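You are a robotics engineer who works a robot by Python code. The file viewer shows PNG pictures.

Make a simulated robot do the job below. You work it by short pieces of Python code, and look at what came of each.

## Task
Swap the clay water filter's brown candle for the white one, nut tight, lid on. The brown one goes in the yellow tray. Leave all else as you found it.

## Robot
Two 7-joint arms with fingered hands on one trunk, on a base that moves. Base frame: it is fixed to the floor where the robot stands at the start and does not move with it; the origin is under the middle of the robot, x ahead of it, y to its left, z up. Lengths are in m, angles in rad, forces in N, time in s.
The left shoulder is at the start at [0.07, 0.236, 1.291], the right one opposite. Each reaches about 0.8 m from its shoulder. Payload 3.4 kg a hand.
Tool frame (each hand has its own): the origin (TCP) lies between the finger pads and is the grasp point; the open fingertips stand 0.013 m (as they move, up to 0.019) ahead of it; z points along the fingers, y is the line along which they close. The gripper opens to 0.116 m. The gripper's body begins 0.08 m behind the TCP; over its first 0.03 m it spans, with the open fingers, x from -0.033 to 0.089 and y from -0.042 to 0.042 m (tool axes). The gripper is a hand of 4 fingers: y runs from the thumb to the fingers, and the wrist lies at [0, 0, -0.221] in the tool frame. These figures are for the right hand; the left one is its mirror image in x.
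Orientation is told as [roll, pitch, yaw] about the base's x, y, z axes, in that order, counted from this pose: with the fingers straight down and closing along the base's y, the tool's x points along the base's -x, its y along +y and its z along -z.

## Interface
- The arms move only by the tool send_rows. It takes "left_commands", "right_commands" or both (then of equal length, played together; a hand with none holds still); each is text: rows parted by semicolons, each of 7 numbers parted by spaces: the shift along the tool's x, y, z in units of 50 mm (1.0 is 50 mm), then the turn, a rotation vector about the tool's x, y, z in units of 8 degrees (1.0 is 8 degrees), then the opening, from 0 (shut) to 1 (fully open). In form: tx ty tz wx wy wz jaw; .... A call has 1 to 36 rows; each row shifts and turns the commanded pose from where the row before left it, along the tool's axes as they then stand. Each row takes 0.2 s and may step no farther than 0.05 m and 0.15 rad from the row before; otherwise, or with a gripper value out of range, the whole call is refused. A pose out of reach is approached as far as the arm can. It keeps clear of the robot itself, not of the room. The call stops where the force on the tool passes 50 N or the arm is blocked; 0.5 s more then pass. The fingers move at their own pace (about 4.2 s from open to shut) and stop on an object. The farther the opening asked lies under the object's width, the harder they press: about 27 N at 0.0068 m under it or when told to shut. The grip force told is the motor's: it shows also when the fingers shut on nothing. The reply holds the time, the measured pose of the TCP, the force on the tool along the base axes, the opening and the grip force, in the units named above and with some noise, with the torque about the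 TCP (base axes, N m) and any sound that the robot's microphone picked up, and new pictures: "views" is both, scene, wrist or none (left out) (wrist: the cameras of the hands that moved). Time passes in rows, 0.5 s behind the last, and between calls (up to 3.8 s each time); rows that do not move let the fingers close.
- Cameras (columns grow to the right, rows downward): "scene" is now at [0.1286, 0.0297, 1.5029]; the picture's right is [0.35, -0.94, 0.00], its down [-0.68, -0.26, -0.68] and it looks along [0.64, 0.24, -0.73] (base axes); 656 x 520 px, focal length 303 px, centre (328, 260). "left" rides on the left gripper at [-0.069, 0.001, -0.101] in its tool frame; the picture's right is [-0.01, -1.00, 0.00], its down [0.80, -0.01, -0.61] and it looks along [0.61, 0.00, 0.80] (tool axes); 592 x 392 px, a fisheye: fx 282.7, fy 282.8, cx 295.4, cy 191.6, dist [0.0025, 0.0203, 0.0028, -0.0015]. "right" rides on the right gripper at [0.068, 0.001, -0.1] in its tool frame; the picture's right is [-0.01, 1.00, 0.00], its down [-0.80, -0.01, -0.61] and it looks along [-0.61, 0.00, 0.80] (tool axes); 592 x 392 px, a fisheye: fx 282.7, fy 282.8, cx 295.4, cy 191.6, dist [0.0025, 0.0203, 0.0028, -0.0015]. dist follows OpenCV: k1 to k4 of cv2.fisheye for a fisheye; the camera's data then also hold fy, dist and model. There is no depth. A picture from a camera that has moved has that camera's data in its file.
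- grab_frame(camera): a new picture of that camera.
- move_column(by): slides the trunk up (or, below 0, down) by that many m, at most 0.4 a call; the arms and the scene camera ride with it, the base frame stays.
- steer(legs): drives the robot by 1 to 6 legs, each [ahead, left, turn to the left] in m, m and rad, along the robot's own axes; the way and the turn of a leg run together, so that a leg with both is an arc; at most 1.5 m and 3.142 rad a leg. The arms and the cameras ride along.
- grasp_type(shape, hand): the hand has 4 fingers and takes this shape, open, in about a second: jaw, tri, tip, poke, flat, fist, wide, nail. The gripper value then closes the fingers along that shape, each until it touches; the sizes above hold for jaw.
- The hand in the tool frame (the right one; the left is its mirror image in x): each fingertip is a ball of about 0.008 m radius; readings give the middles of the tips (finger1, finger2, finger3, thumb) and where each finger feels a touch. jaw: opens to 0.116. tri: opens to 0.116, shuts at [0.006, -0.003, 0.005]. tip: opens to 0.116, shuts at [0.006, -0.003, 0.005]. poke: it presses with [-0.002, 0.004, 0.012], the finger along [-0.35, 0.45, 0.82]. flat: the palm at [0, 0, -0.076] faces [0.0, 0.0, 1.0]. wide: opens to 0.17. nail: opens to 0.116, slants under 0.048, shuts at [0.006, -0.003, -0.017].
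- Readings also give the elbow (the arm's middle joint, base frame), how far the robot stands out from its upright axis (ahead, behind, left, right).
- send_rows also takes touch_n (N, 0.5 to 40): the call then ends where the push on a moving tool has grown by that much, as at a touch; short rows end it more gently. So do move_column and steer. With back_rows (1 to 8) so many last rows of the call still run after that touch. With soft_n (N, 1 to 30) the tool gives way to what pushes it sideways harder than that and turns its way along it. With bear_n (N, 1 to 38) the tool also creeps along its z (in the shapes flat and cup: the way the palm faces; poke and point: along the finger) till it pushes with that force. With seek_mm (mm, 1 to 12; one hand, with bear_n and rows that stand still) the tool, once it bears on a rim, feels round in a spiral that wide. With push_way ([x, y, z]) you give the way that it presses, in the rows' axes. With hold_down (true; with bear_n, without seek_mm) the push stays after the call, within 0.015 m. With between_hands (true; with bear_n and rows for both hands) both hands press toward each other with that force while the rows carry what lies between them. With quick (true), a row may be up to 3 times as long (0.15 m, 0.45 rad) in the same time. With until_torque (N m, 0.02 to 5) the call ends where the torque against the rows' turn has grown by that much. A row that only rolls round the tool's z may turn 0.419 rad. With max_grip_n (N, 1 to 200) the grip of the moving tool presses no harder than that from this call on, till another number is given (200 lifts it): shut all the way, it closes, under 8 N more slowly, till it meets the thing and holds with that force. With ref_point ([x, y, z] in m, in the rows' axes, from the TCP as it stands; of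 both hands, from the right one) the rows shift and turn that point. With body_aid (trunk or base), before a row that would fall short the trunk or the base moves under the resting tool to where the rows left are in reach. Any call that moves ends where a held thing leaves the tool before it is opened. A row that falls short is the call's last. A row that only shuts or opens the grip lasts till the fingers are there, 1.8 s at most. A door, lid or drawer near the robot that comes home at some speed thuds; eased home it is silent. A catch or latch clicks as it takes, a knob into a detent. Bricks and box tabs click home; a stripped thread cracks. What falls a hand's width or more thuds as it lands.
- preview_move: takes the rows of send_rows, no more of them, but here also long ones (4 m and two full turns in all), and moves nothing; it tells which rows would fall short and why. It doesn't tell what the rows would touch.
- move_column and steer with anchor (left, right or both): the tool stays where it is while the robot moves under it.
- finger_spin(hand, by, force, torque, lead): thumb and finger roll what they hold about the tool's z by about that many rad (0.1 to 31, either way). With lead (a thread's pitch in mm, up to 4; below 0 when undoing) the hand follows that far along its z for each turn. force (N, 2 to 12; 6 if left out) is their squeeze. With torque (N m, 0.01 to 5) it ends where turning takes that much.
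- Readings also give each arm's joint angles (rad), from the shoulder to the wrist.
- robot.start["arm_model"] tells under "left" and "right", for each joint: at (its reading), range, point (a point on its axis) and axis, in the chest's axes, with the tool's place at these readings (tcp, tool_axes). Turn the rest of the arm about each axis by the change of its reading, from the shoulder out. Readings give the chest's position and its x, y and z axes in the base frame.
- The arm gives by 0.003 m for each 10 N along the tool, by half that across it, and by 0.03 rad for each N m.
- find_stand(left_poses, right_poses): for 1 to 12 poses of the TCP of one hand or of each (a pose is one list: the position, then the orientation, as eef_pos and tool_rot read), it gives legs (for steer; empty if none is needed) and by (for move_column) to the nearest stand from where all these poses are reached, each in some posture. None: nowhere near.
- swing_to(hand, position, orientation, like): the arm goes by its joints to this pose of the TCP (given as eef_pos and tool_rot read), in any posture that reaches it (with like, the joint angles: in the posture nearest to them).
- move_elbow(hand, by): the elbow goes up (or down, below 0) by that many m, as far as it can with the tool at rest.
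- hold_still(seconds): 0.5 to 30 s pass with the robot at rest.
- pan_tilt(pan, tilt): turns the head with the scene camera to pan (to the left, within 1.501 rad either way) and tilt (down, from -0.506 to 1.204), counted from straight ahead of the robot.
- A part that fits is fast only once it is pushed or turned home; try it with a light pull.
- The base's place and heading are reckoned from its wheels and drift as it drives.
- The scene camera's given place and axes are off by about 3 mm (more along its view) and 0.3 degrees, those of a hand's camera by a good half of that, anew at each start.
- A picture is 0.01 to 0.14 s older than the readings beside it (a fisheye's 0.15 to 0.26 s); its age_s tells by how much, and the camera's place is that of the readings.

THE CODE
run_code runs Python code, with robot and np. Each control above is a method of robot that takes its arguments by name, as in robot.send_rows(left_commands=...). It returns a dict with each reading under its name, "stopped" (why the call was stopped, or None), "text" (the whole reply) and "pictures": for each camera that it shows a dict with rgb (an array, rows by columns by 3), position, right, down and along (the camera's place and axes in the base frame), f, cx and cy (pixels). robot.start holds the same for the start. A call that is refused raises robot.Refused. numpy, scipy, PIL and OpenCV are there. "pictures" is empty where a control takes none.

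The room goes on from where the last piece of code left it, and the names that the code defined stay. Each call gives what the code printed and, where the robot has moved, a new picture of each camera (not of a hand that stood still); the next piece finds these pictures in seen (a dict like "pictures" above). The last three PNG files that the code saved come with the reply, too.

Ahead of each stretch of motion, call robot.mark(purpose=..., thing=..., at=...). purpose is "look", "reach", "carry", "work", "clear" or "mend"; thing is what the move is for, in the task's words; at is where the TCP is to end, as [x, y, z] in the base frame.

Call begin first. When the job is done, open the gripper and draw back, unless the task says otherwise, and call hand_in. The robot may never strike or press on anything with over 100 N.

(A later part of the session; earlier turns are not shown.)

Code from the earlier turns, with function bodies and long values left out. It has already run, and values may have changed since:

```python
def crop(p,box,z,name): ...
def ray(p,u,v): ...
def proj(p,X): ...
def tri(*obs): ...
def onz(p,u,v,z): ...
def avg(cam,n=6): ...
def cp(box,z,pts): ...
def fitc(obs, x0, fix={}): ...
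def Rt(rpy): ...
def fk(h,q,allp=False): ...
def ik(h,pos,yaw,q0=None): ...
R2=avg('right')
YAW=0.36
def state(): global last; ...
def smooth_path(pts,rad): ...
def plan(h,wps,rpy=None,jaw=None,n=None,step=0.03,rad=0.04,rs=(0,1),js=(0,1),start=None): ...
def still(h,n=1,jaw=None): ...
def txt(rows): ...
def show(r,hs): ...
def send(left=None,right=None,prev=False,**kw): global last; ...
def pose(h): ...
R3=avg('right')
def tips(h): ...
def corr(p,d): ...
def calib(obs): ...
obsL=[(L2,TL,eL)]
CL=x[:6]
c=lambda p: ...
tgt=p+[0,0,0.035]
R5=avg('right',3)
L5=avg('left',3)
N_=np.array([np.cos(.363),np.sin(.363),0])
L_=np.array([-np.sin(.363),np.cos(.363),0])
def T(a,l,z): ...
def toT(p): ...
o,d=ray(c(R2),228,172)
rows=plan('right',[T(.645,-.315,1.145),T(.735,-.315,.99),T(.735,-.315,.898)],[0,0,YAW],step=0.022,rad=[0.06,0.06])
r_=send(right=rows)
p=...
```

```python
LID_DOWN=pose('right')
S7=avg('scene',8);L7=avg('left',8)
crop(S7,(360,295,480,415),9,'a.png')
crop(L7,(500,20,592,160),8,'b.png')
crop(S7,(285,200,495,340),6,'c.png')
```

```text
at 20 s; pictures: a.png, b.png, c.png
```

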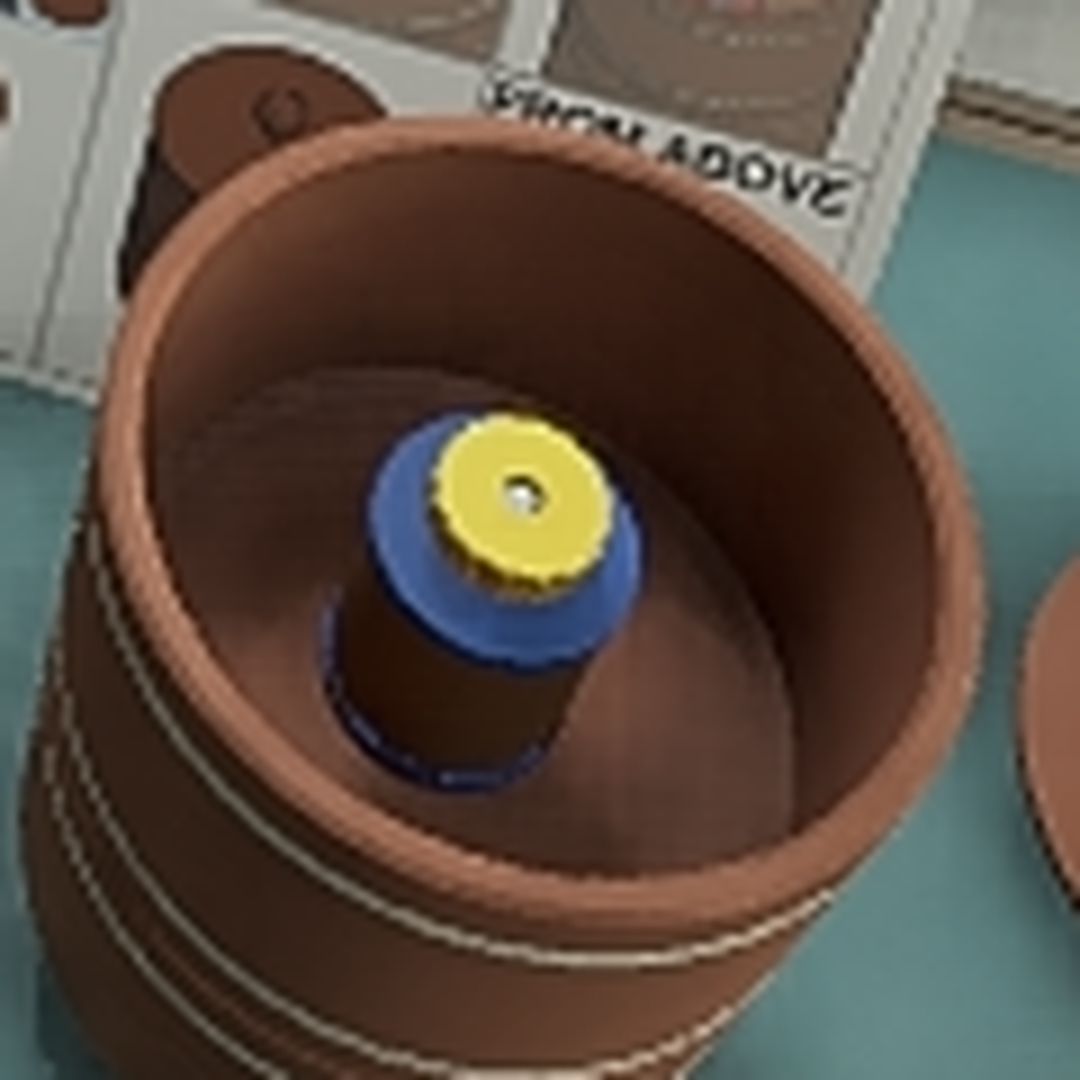

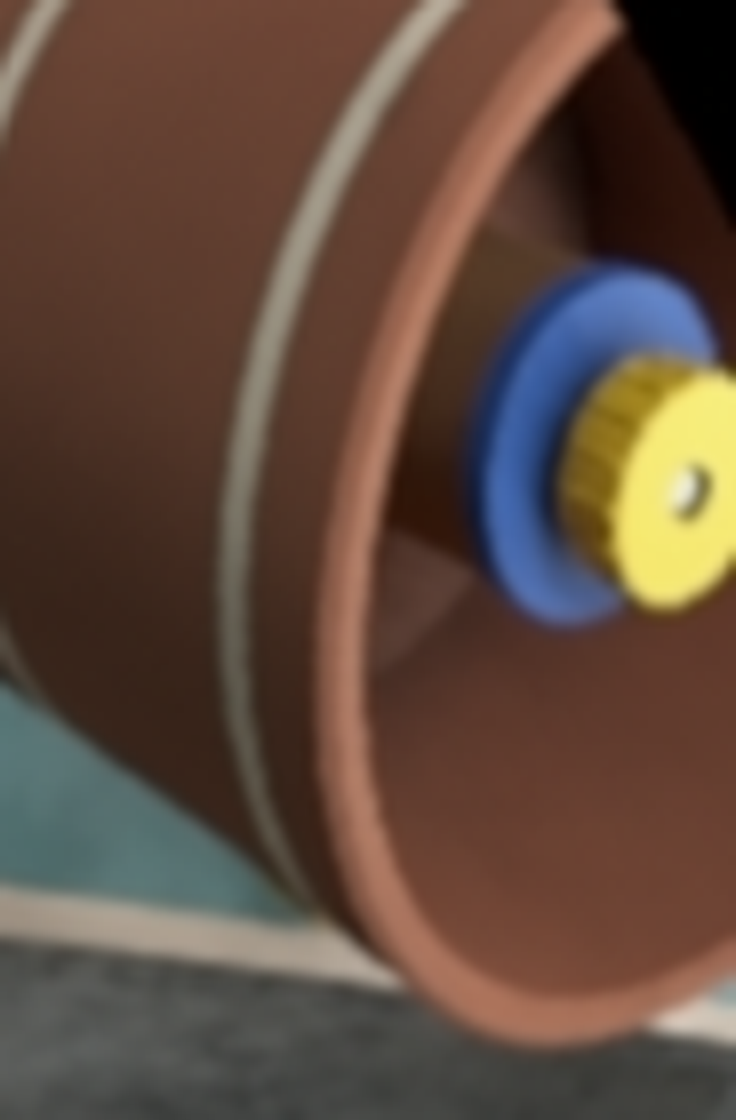

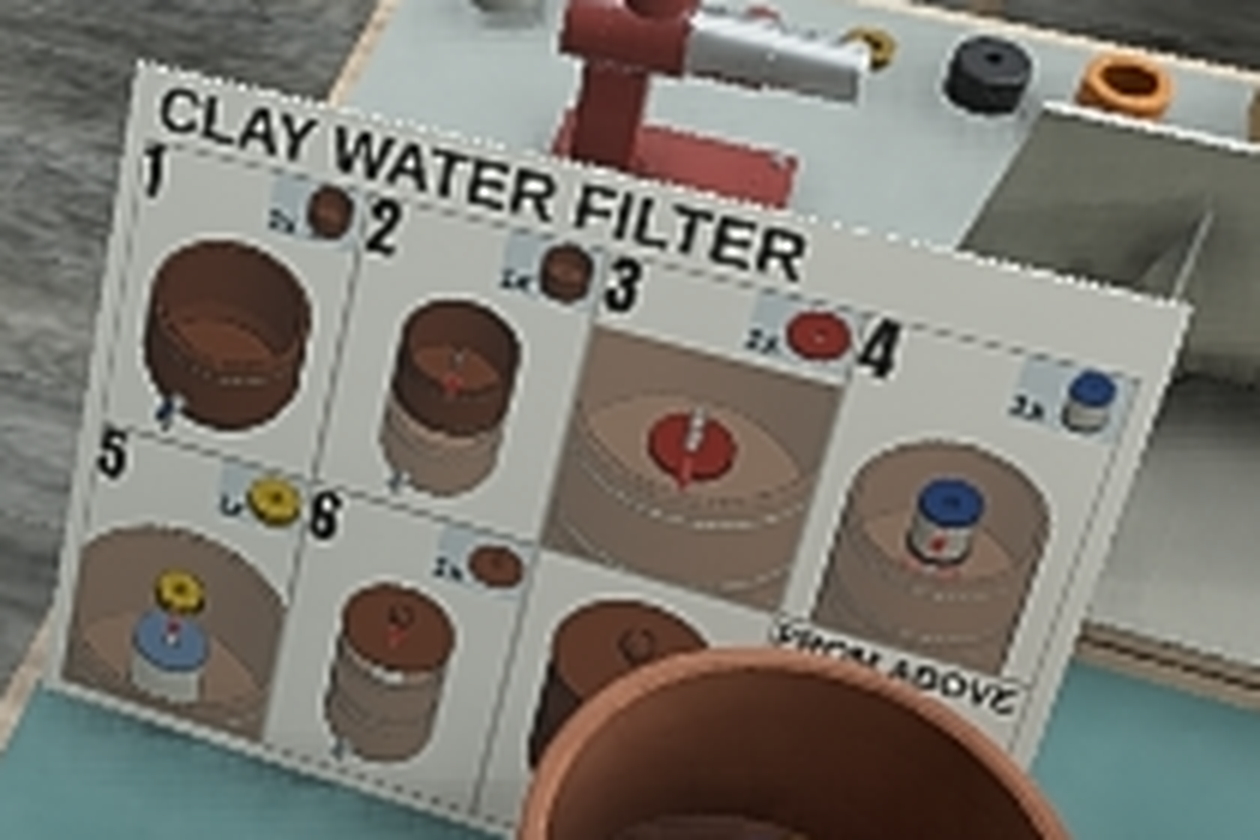

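```python
cl=lambda p:corr(p,CL)
bS7=(360,295);bL7=(500,20)
print('nut top',tri((S7,*cp(bS7,9,[(523,496)])[0]),(cl(L7),*cp(bL7,8,[(690,491)])[0])),tri((S7,*cp(bS7,9,[(523,496)])[0]),(L7,*cp(bL7,8,[(690,491)])[0])))
nS=cp(bS7,9,[(432,490),(455,432),(510,412),(575,435),(614,505),(595,562),(540,583),(470,555)]);nL=cp(bL7,8,[(612,530),(630,450),(670,390),(712,368),(625,590),(665,611),(715,585)])
cS=cp(bS7,9,[(367,520),(395,445),(450,413),(644,555),(620,625),(530,663),(440,635),(385,580)]);cL=cp(bL7,8,[(482,490),(505,385),(560,300),(630,266),(690,295),(716,345),(495,570),(560,628),(610,612)])
rS=cp(bS7,9,[(146,440),(190,280),(300,180),(460,147),(640,190),(800,305),(900,450),(936,600),(900,750),(790,848),(630,880),(460,840),(300,730),(185,580)]);rL=cp(bL7,8,[(615,30),(520,160),(440,320),(385,520),(365,700),(385,850),(450,955),(560,997),(680,965)])
for n,a,b in [('nut',nS,nL),('candle',cS,cL),('rim in',rS,rL)]:print(n,fitc([(S7,a),(cl(L7),b)],[.61,.16,1.03,.03]))
for z in (.95,.96,.97):print(fitc([(S7,cp(bS7,9,[(320,660),(345,735),(400,780),(465,794),(530,775),(560,740)]))],[.61,.16,1.03,.03],{2:z}))
for u,v in [(138,62),(1190,305)]:
    o,d=ray(S7,*cp((285,200),6,[(u,v)])[0]);print('card top',toT(o+d*(0.75-o@N_)/(d@N_)))
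print('card TR',toT(tri((S7,*cp((285,200),6,[(1190,305)])[0]),(c(R3),224,329),(c(R2),219,291))[0]))
```

```text
nut top (array([0.6111, 0.163 , 1.0472]), [0.002, 0.002]) (array([0.6112, 0.1626, 1.0509]), [0.0001, 0.0001])
nut (array([0.6118, 0.1631, 1.0475, 0.0189]), np.float64(0.002406323566757504))
candle (array([0.611 , 0.1635, 1.0296, 0.0278]), np.float64(0.002712633083112464))
rim in (array([0.6121, 0.1627, 1.0559, 0.078 ]), np.float64(0.00463518974161449))
(array([0.6195, 0.1637, 0.95  , 0.0282]), np.float64(0.00044139200020505004))
(array([0.6145, 0.1629, 0.96  , 0.0278]), np.float64(0.0004342072984535386))
(array([0.6095, 0.1621, 0.97  , 0.0273]), np.float64(0.0004270223390236104))
card top [0.75   0.1949 1.2107]
card top [ 0.75   -0.1183  1.2113]
card TR [ 0.8916 -0.1616  1.0888]
at 20 s; pictures: none, as the robot has not moved
```

```python
robot.mark(purpose="reach",thing="nut",at=[0.6115,0.163,1.09])
last=robot.grasp_type(shape='tip',hand='left');show(last,['left','right'])
```

```text
t 20.7 stopped: None
  left_eef_pos: [0.4464, 0.4478, 1.1762]
  left_tool_rot: [0.0, 0.001, 0.362]
  left_contact_force: [-0.5, -0.3, 0.3]
  left_wrist_torque: [0.01, 0.01, -0.02]
  left_gripper_width: 0.1159
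  left_finger_force: 0.2
  left_shape: tip
  left_fingertips: [[-0.0192, 0.066, 0.0046], [0.0196, 0.0659, 0.0054], [0.0185, -0.0662, 0.0053], [-0.0187, -0.0659, 0.0048]]
  left_joint angles: [0.782, 1.223, -0.543, 2.218, -1.611, 1.93, -0.712]
  left_elbow: [0.1761, 0.5578, 1.2937]
  right_eef_pos: [0.8015, -0.0346, 0.8736]
  right_tool_rot: [-0.001, -0.002, 0.361]
  right_contact_force: [0.7, 0.2, -5.2]
  right_wrist_torque: [-0.02, -0.06, 0.0]
  right_gripper_width: 0.0111
  right_finger_force: 27.2
  right_shape: jaw
  right_fingertips: [[0.0187, 0.0058, 0.0023], [-0.0187, 0.0174, 0.0039], [-0.0195, -0.0173, 0.0045], [0.0187, -0.0037, 0.0002]]
  right_touch: [-, [-0.0162, 0.0133, 0.0039], [-0.0156, -0.0134, 0.0043], -]
  right_joint angles: [1.014, 0.634, -1.475, 1.033, 1.29, -1.138, -1.133]
  right_elbow: [0.5867, -0.2129, 1.2276]
  chest position: [0.2035, 0.0422, 1.3514]
at 21 s; pictures: scene
```

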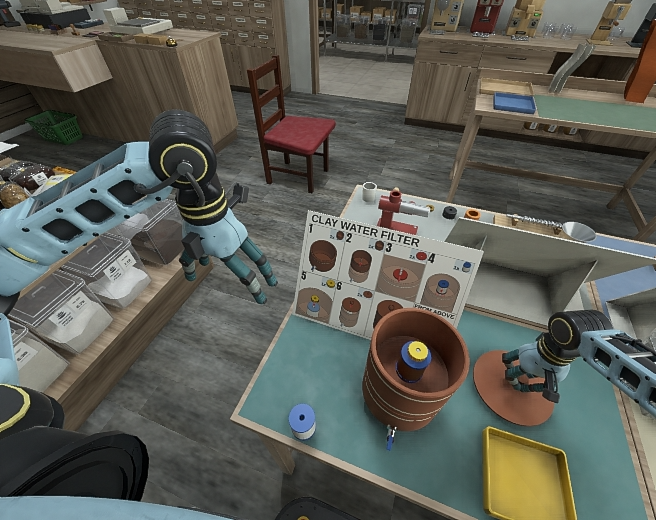

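```python
robot.mark(purpose="clear",thing="lid",at=T(.64,-.30,1.10).tolist())
rows=[np.r_[0,0,0.0015/.05,0,0,0,0.0]]+still('right',1,0.4)
send(right=rows)
LID_DOWN=pose('right');R8=avg('right',4)
tgt=[0.6115,0.163,1.085]
robot.mark(purpose="reach",thing="nut",at=tgt)
p,_=pose('right')
rr=plan('right',[p+[0,0,0.09],T(.64,-.30,1.10)],[0,0,YAW],jaw=0.55,n=14)
ll=plan('left',[[0.6115,0.163,1.135],tgt],[0,0,YAW],jaw=0.36,n=14,js=(0,.5))
send(left=ll,right=rr)
L8=avg('left');S8=avg('scene')
crop(L8,(190,60,400,250),5.5,'a.png');crop(S8,(350,270,490,410),7,'b.png')
```

```text
t 22.2 stopped: None
  right_eef_pos: [0.7987, -0.0347, 0.8709]
  right_tool_rot: [-0.001, 0.0, 0.361]
  right_contact_force: [-0.6, -0.3, -0.2]
  right_wrist_torque: [0.03, 0.02, 0.01]
  right_gripper_width: 0.0477
  right_finger_force: 0.0
  right_shape: jaw
  right_fingertips: [[0.02, 0.0322, 0.0045], [-0.0186, 0.0317, 0.0043], [-0.0187, -0.0317, 0.005], [0.0175, -0.0316, 0.0054]]
  right_joint angles: [1.011, 0.628, -1.475, 1.023, 1.292, -1.136, -1.136]
  right_elbow: [0.5829, -0.2087, 1.227]
  right joints allow a turn about the tool's z of: [4.189, -1.745]
  chest position: [0.2021, 0.0439, 1.3522]
t 26.4 stopped: None
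  left_eef_pos: [0.6079, 0.1638, 1.0875]
  left_tool_rot: [0.0, 0.001, 0.362]
  left_contact_force: [0.1, 0.1, -0.4]
  left_wrist_torque: [-0.05, 0.0, -0.03]
  left_gripper_width: 0.041
  left_finger_force: 0.0
  left_shape: tip
  left_fingertips: [[-0.019, 0.0282, 0.0049], [0.0194, 0.0286, 0.0054], [0.0195, -0.0278, 0.005], [-0.0192, -0.0288, 0.0052]]
  left_joint angles: [1.368, 0.197, -1.48, 1.595, -1.77, 1.623, -0.187]
  left_elbow: [0.4207, 0.4084, 1.2986]
  right_eef_pos: [0.7058, -0.0521, 1.0997]
  right_tool_rot: [-0.001, 0.0, 0.361]
  right_contact_force: [0.1, 0.4, 0.0]
  right_wrist_torque: [0.01, -0.03, 0.0]
  right_gripper_width: 0.0621
  right_finger_force: 0.0
  right_shape: jaw
  right_fingertips: [[0.0194, 0.0397, 0.0026], [-0.0182, 0.0388, 0.0041], [-0.0191, -0.0401, 0.0046], [0.0184, -0.0392, 0.0034]]
  right_joint angles: [1.267, 1.119, -1.312, 1.962, 1.44, -1.606, -0.749]
  right_elbow: [0.5626, -0.3233, 1.3154]
  left joints allow a turn about the tool's z of: [2.793, -3.316]
  right joints allow a turn about the tool's z of: [3.665, -2.269]
  chest position: [0.2019, 0.043, 1.3515]
at 26 s; pictures: scene, right, left, a.png, b.png
```

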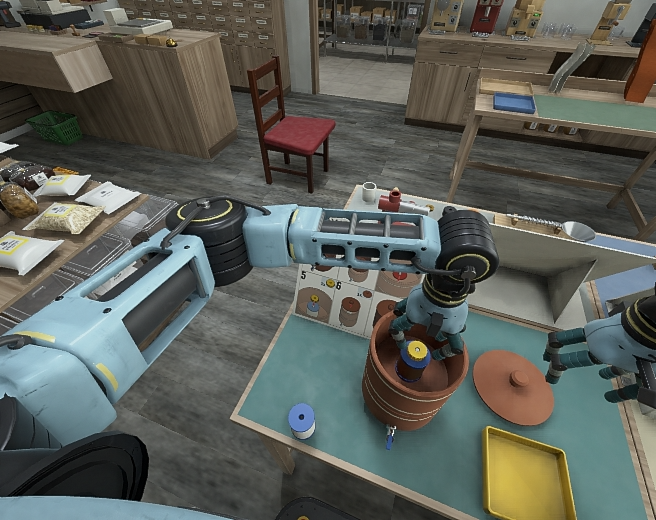

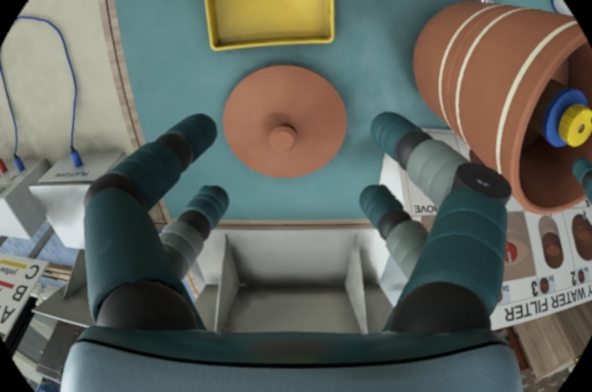

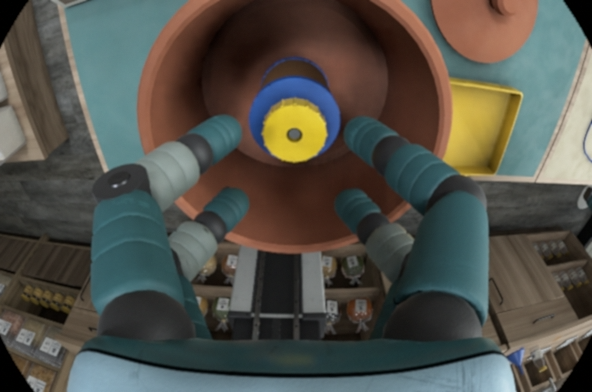

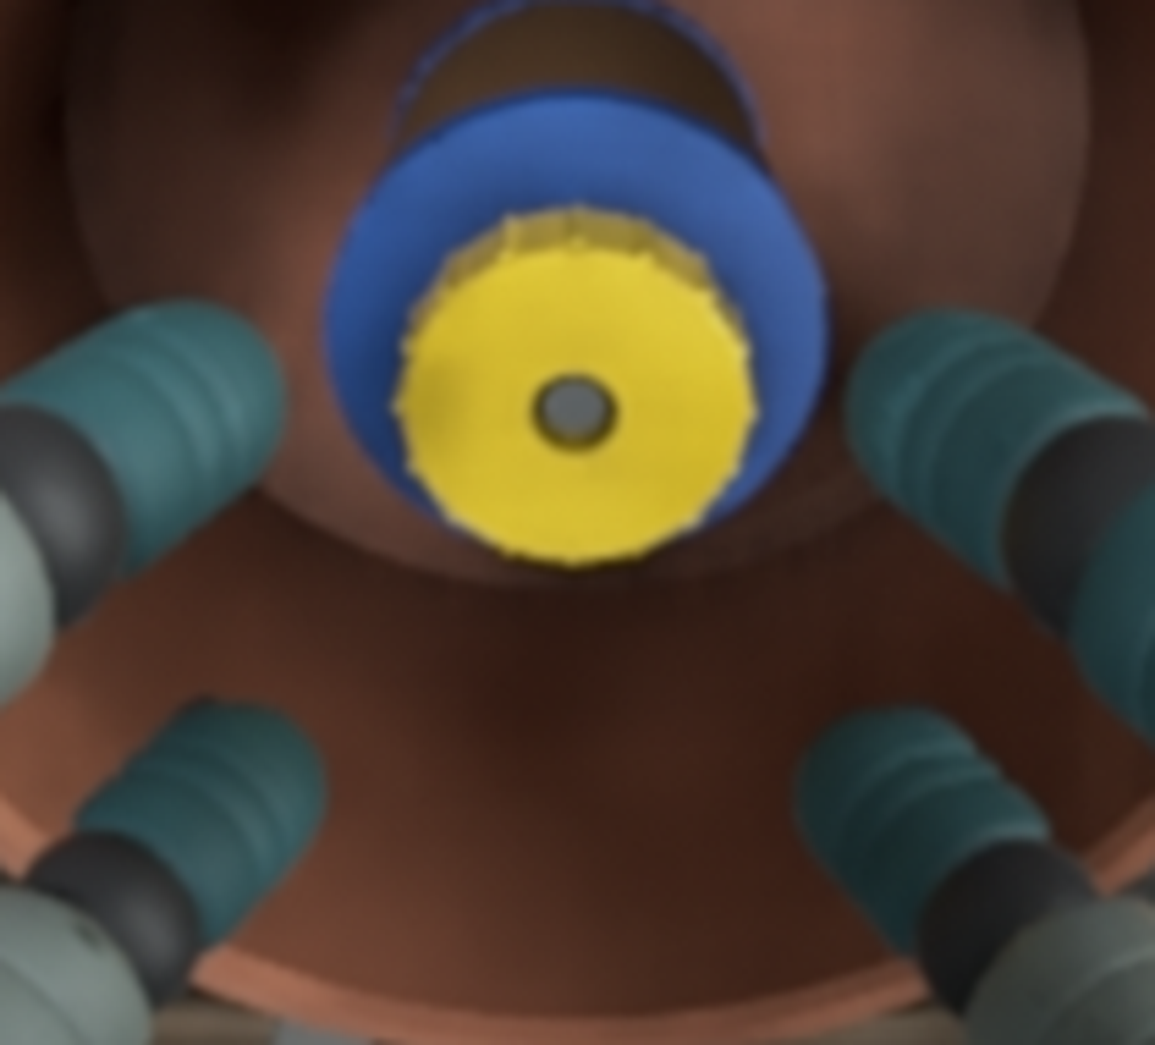

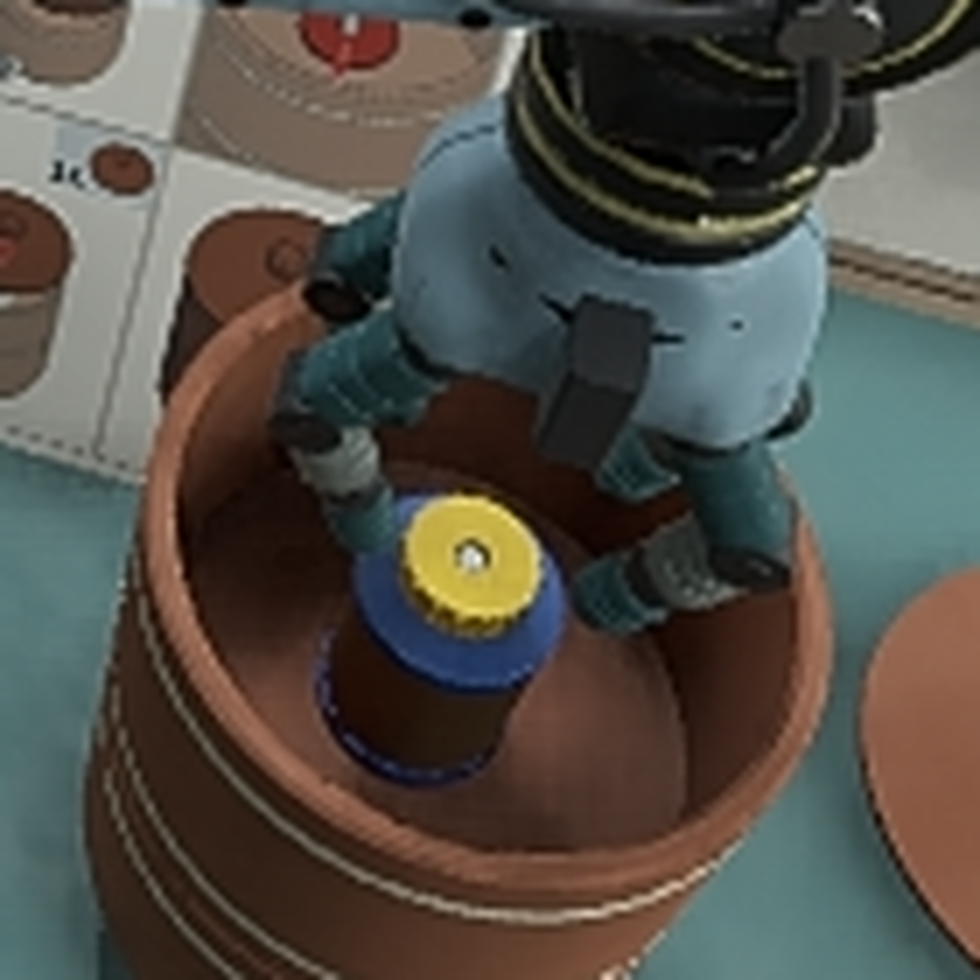

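```python
r8=last
b=(190,60)
e8={0:cp(b,5.5,[(150,305),(195,299),(250,325),(283,380),(283,425)]),1:cp(b,5.5,[(250,702),(295,722),(323,765),(327,800)]),3:cp(b,5.5,[(845,400),(862,350),(905,316),(955,309),(850,440)]),2:cp(b,5.5,[(796,790),(812,745),(850,714),(895,705),(800,822)])}
obsL.append((L8,tips('left'),e8));x,fun=calib(obsL);print(x,fun.round(1));CL=x[:6]
n8=cp(b,5.5,[(574,411)])[0]
R9=avg('right')
print('L7-L8',tri((cl(L8),*n8),(cl(L7),*cp(bL7,8,[(690,491)])[0])))
print('S8-L8',tri((cl(L8),*n8),(S8,*cp((350,270),7,[(472,555)])[0])))
print((proj(S8,tips('left'))+.5-[350,270])*7)
cL8=cp(b,5.5,[(326,330),(360,215),(450,128),(578,95),(700,130),(790,215),(827,335),(790,455),(370,460)])
for z in (1.044,1.047,1.05): print(onz(cl(L8),*n8,z),np.linalg.norm(onz(cl(L8),*cp(b,5.5,[(399,408)])[0],z)-onz(cl(L8),*cp(b,5.5,[(751,412)])[0],z)),np.linalg.norm(onz(cl(L8),*cp(b,5.5,[(531,411)])[0],z)-onz(cl(L8),*cp(b,5.5,[(618,411)])[0],z)))
for z in (1.027,1.03,1.033): print(fitc([(cl(L8),cL8)],[.61,.16,1.03,.03],{2:z}))
for z in (.955,.96,.965): print(fitc([(cl(L8),cp(b,5.5,[(393,130),(420,55),(470,8),(690,10),(740,65),(767,140)]))],[.61,.16,1.03,.03],{2:z}))
p,R=pose('left');print(p,R.T@(L8['position']-p))
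```

```text
[-0.0006 -0.0002  0.0043 -0.0008  0.0003 -0.0015  0.0076] [-1.4 -1.6 -1.8 -0.8  0.1  0.1 -0.3 -1.6 -1.5 -0.3  0.  -0.7 -1.3 -0.9 -1.   0.9 -0.8 -1.9 -1.8 -1.5  1.1  1.3  0.9  0.5  0.1  2.3  1.9  1.1  0.5  0.5  0.6
  0.4  0.2  0.3 -0.1  1.1  2.1  2.9 -0.9 -0.3 -0.1  1.4 -0.3  0.1 -0.5 -0.8]
L7-L8 (array([0.6092, 0.1632, 1.0471]), [0.0006, 0.0006])
S8-L8 (array([0.6115, 0.1636, 1.0506]), [0.0006, 0.0006])
[[390.0814 405.0357]
 [358.9593 534.4867]
 [593.5175 609.9459]
 [616.6566 474.8063]]
[0.6083 0.163  1.044 ] 0.03534093474724564 0.008706914271185364
[0.6097 0.1635 1.047 ] 0.034589319393927266 0.008521739473375048
[0.611  0.1641 1.05  ] 0.033837704040608874 0.008336564675564666
(array([0.6085, 0.1629, 1.027 , 0.0277]), np.float64(0.00042973689166212956))
(array([0.6097, 0.1634, 1.03  , 0.0272]), np.float64(0.0004215806096678418))
(array([0.6109, 0.1638, 1.033 , 0.0267]), np.float64(0.0004134236284714758))
(array([0.6084, 0.1628, 0.955 , 0.0285]), np.float64(0.00021564454820023268))
(array([0.6098, 0.1633, 0.96  , 0.0278]), np.float64(0.00021095704969315357))
(array([0.6112, 0.1638, 0.965 , 0.0272]), np.float64(0.00020627016214853564))
[0.6079 0.1638 1.0875] [-0.0706 -0.0016 -0.1012]
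at 26 s; pictures: none, as the robot has not moved
```

```python
tgt=[0.6102,0.1636,1.047]
robot.mark(purpose="reach",thing="nut",at=tgt)
rows=plan('left',[tgt],jaw=0.27,n=5)+still('left',3,0.0)
send(left=rows,max_grip_n=10)
L9=avg('left',4);R9=avg('right',4)
crop(L9,(190,90,400,280),5,'a.png');crop(R9,(502,60,592,190),8,'b.png')
```

```text
t 29.3 stopped: None
  left_eef_pos: [0.6117, 0.1632, 1.0457]
  left_tool_rot: [0.0, 0.003, 0.362]
  left_contact_force: [0.4, -0.9, -0.2]
  left_mean force: [-0.18, -0.46, 0.11]
  left_wrist_torque: [-0.05, 0.0, 0.04]
  left_gripper_width: 0.009
  left_finger_force: 6.9
  left_shape: tip
  left_fingertips: [[-0.0188, 0.0109, 0.0043], [0.0191, 0.0138, 0.0045], [0.0189, -0.0141, 0.0053], [-0.019, -0.0099, 0.0038]]
  left_touch: [[-0.0136, 0.008, 0.0042], [0.0145, 0.0086, 0.005], [0.0151, -0.0095, 0.0055], [-0.0143, -0.0092, 0.0041]]
  left_joint angles: [1.309, 0.185, -1.536, 1.55, -1.827, 1.55, -0.209]
  left_elbow: [0.4225, 0.4034, 1.2815]
  left joints allow a turn about the tool's z of: [2.793, -3.491]
  chest position: [0.2021, 0.0429, 1.3515]
at 29 s; pictures: scene, left, a.png, b.png
```

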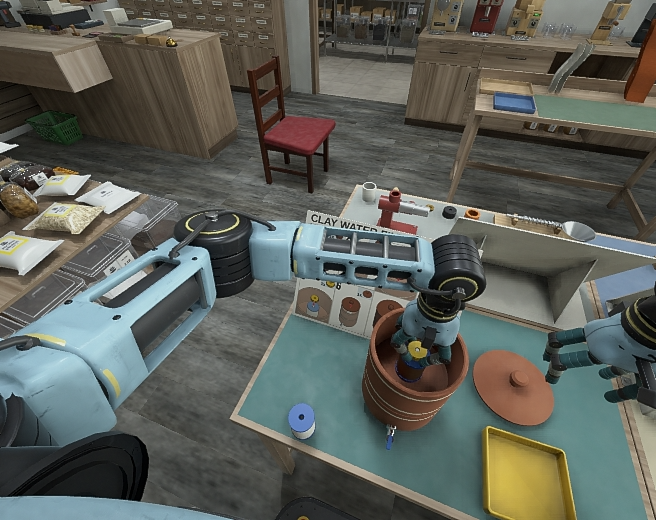

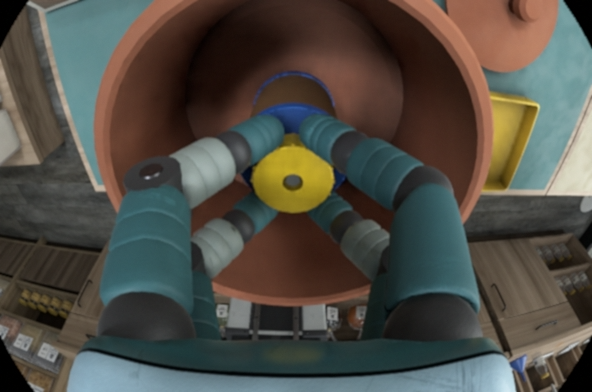

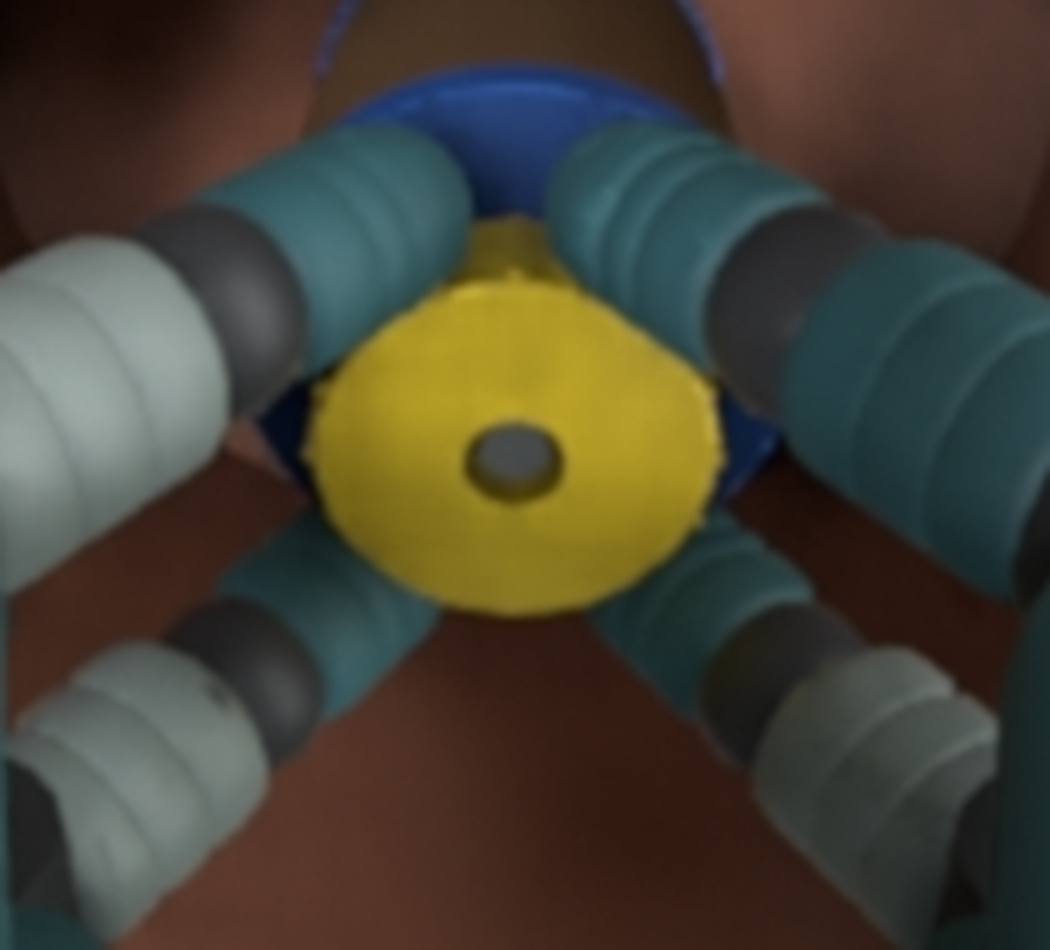

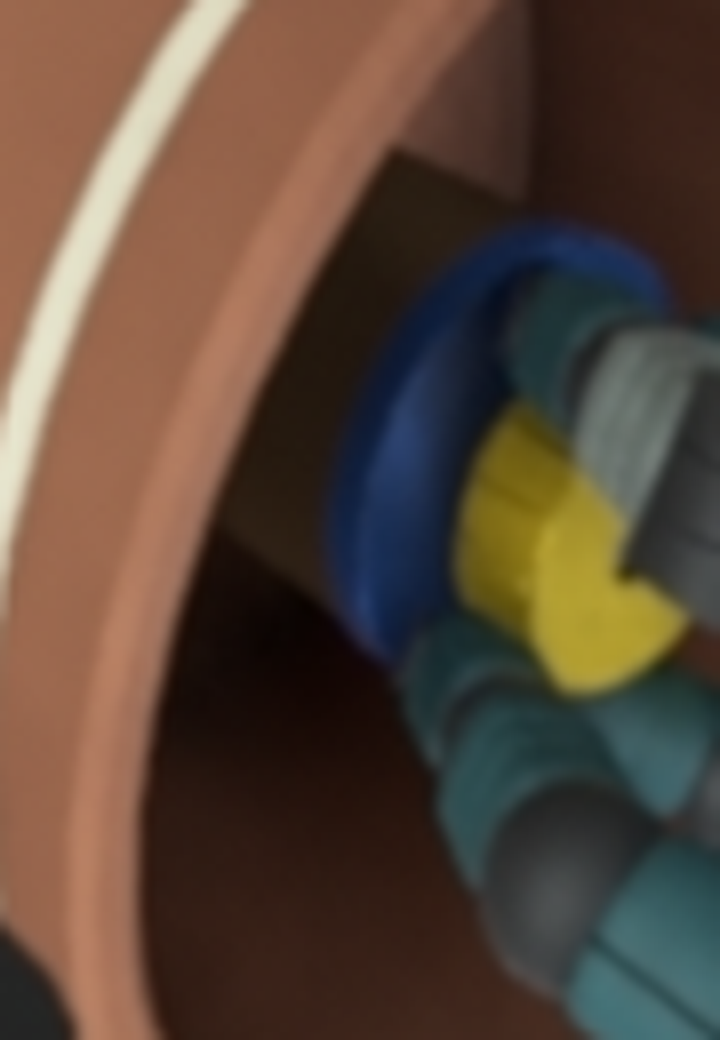

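```python
NUT0=pose('left');print(NUT0[0])
robot.mark(purpose="work",thing="nut",at=NUT0[0].tolist())
D=np.radians(8)
rows=[np.r_[0.001/.05,0,0,0,0,0,0]]+[np.r_[0,0,0,0,0,-a/D,0] for a in (0.03,0.08,0.13,0.18,0.18,0.1)]
send(left=rows,max_grip_n=22,until_torque=0.9)
L10=avg('left',4)
crop(L10,(190,60,400,250),5,'a.png')
```

```text
[0.6117 0.1632 1.0457]
t 31.3 stopped: None
  left_eef_pos: [0.611, 0.1625, 1.0464]
  left_tool_rot: [0.001, 0.008, 1.053]
  left_contact_force: [-0.7, 1.4, 0.3]
  left_wrist_torque: [-0.1, 0.07, -0.03]
  left_gripper_width: 0.0087
  left_finger_force: 22.1
  left_shape: tip
  left_fingertips: [[-0.0195, 0.0075, 0.0031], [0.0187, 0.0115, 0.0041], [0.0195, -0.0131, 0.0047], [-0.0203, -0.0058, 0.001]]
  left_touch: [[-0.0153, 0.005, 0.0034], [0.0155, 0.0091, 0.0043], [0.0154, -0.0103, 0.005], [-0.0159, -0.0023, 0.001]]
  left_joint angles: [1.269, 0.187, -1.492, 1.55, -1.861, 1.581, 0.473]
  left_elbow: [0.4182, 0.4024, 1.2715]
  left joints allow a turn about the tool's z of: [3.491, -2.618]
  chest position: [0.2026, 0.0434, 1.3518]
at 31 s; pictures: scene, left, a.png
```

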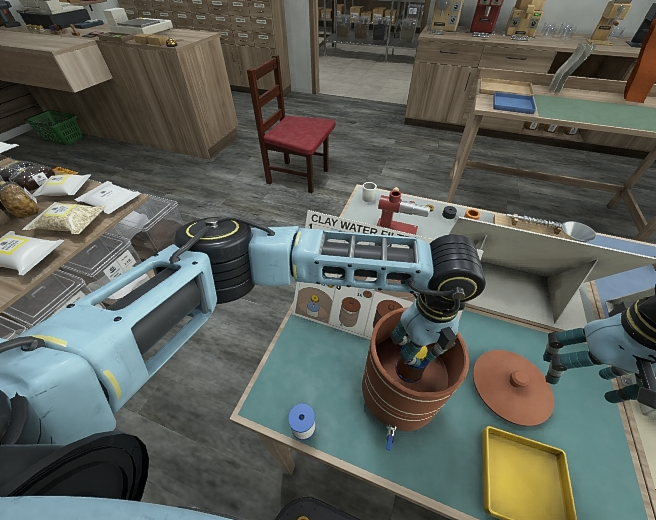

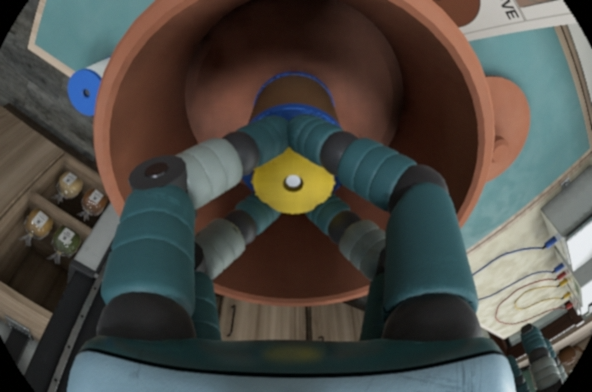

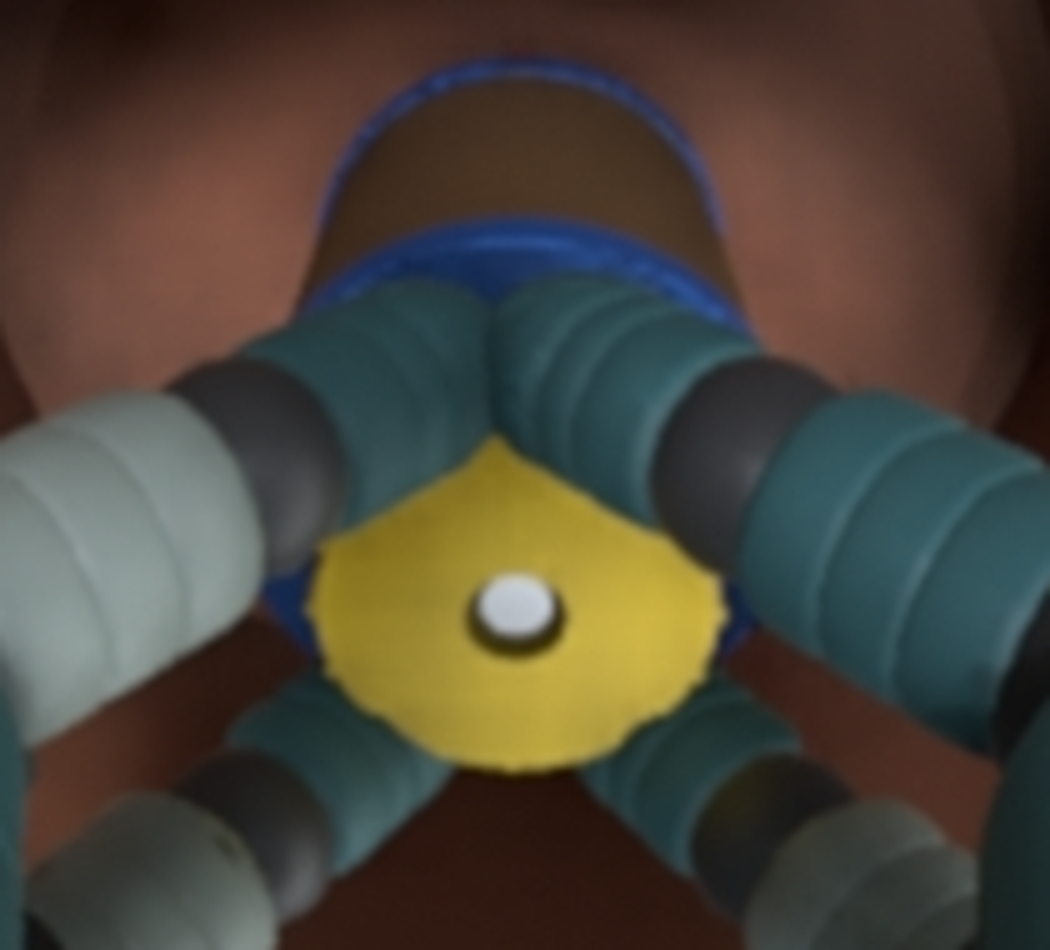

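```python
def spin(a,rise=0.,jaw=0.,mx=0.38):
    n=int(np.ceil(abs(a)/mx))+1
    v=np.ones(n);v[0]=v[-1]=.5;v/=v.sum()
    return [np.r_[0,0,-rise*k/.05,0,0,a*k/D,jaw] for k in v]
send(left=spin(-2.35,0.0007)+still('left',3,0),max_grip_n=12)
L11=avg('left',6);R11=avg('right',4)
crop(L11,(190,60,400,250),5,'a.png');crop(R11,(502,60,592,190),8,'b.png')
```

```text
t 33.5 stopped: None
  left_eef_pos: [0.6093, 0.1596, 1.0466]
  left_tool_rot: [0.001, 0.0, -2.876]
  left_contact_force: [-4.0, -3.3, -0.6]
  left_mean force: [-4.49, -1.84, -0.27]
  left_wrist_torque: [0.01, -0.11, -0.03]
  left_gripper_width: 0.0075
  left_finger_force: 12.1
  left_shape: tip
  left_fingertips: [[-0.0191, 0.0079, 0.0034], [0.0191, 0.0134, 0.0044], [0.02, -0.0136, 0.0057], [-0.0199, -0.0065, 0.0014]]
  left_touch: [[-0.0142, 0.0055, 0.0034], [0.015, 0.0092, 0.005], [0.0153, -0.0101, 0.0054], [-0.015, -0.004, 0.0017]]
  left_joint angles: [1.077, 0.15, -1.285, 1.555, -2.07, 1.742, 2.765]
  left_elbow: [0.4066, 0.3876, 1.2273]
  left joints allow a turn about the tool's z of: [5.76, -0.349]
  chest position: [0.203, 0.0412, 1.3522]
at 34 s; pictures: scene, left, a.png, b.png
```

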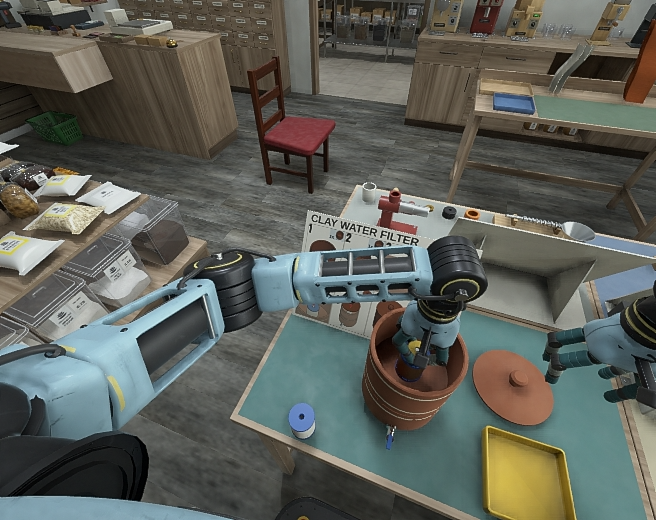

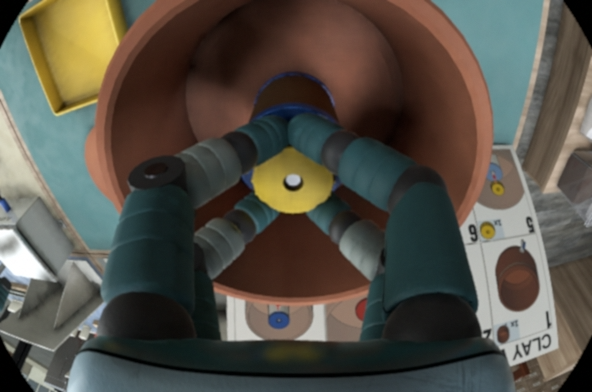

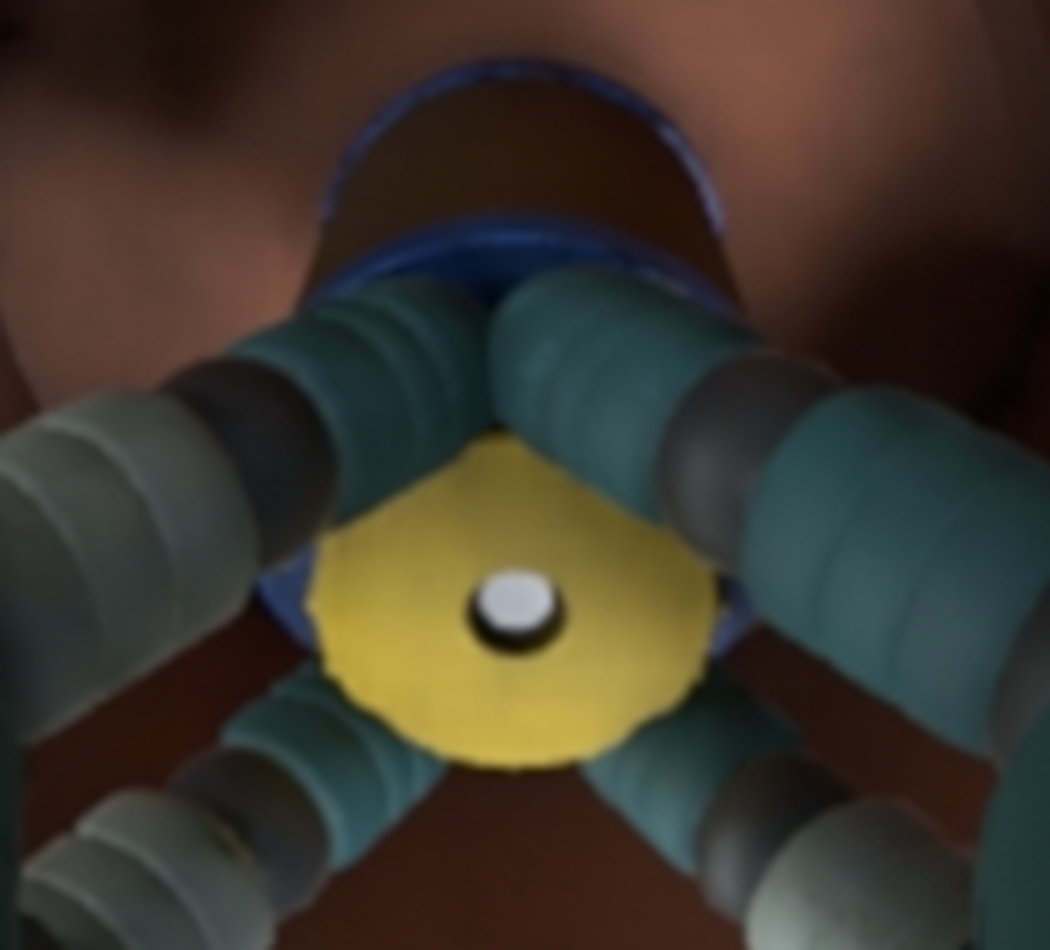

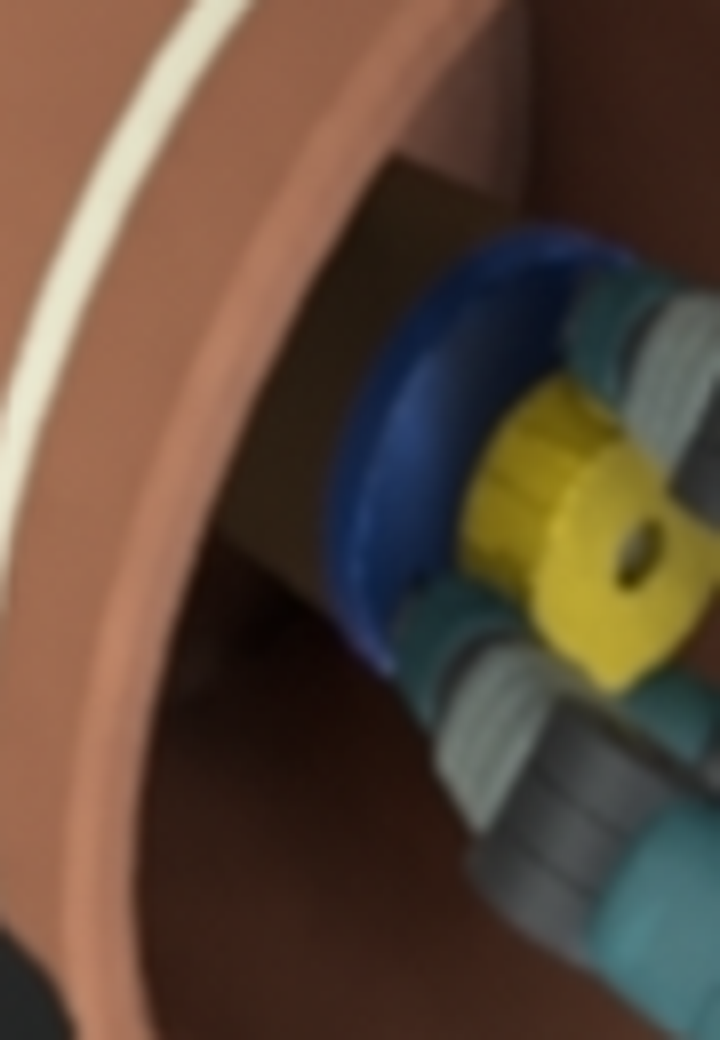

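```python
import io,contextlib
def q(**kw):
    with contextlib.redirect_stdout(io.StringIO()): r=send(**kw)
    return r
def brief(r,h='left'):
    extra=[l for l in r['text'].split('\n') if not l.startswith(('left','right','t:','trunk','robot x','stands','chest','head'))]
    print(r['t'],r['stopped'],r[h+'_eef_pos'],r[h+'_tool_rot'],'F',r.get(h+'_mean force',r[h+'_contact_force']),'T',r[h+'_wrist_torque'],'y',[t[1] for t in r[h+'_fingertips']],'g',r[h+'_finger_force'],'q7',r[h+'_joint angles'][6],extra)
TURN=3.05
r1=q(left=still('left',1,.23)+spin(5.45,0,.23,mx=.40)+still('left',2,0),max_grip_n=10);brief(r1)
La=avg('left',4)
r2=q(left=spin(-5.45,0.0011+0.0009,mx=.40)+still('left',3,0),max_grip_n=10);brief(r2);TURN+=5.45
L12=avg('left',6);R12=avg('right',4)
crop(La,(190,60,400,250),5,'c.png');crop(L12,(190,60,400,250),5,'a.png');crop(R12,(502,60,592,190),8,'b.png')
```

```text
40.1 None [0.611, 0.1622, 1.0469] [-0.003, 0.001, -2.041] F [0.31, -1.28, -0.06] T [0.01, -0.02, -0.01] y [0.013, 0.0115, -0.0129, -0.0122] g 7.7 q7 -2.585 []
43.8 None [0.6116, 0.1618, 1.0483] [-0.001, -0.007, -2.874] F [-0.12, -2.23, -3.63] T [-0.01, -0.01, -0.05] y [0.0114, 0.011, -0.0123, -0.011] g 9.8 q7 2.777 []
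at 44 s; pictures: scene, left, c.png, a.png, b.png
```

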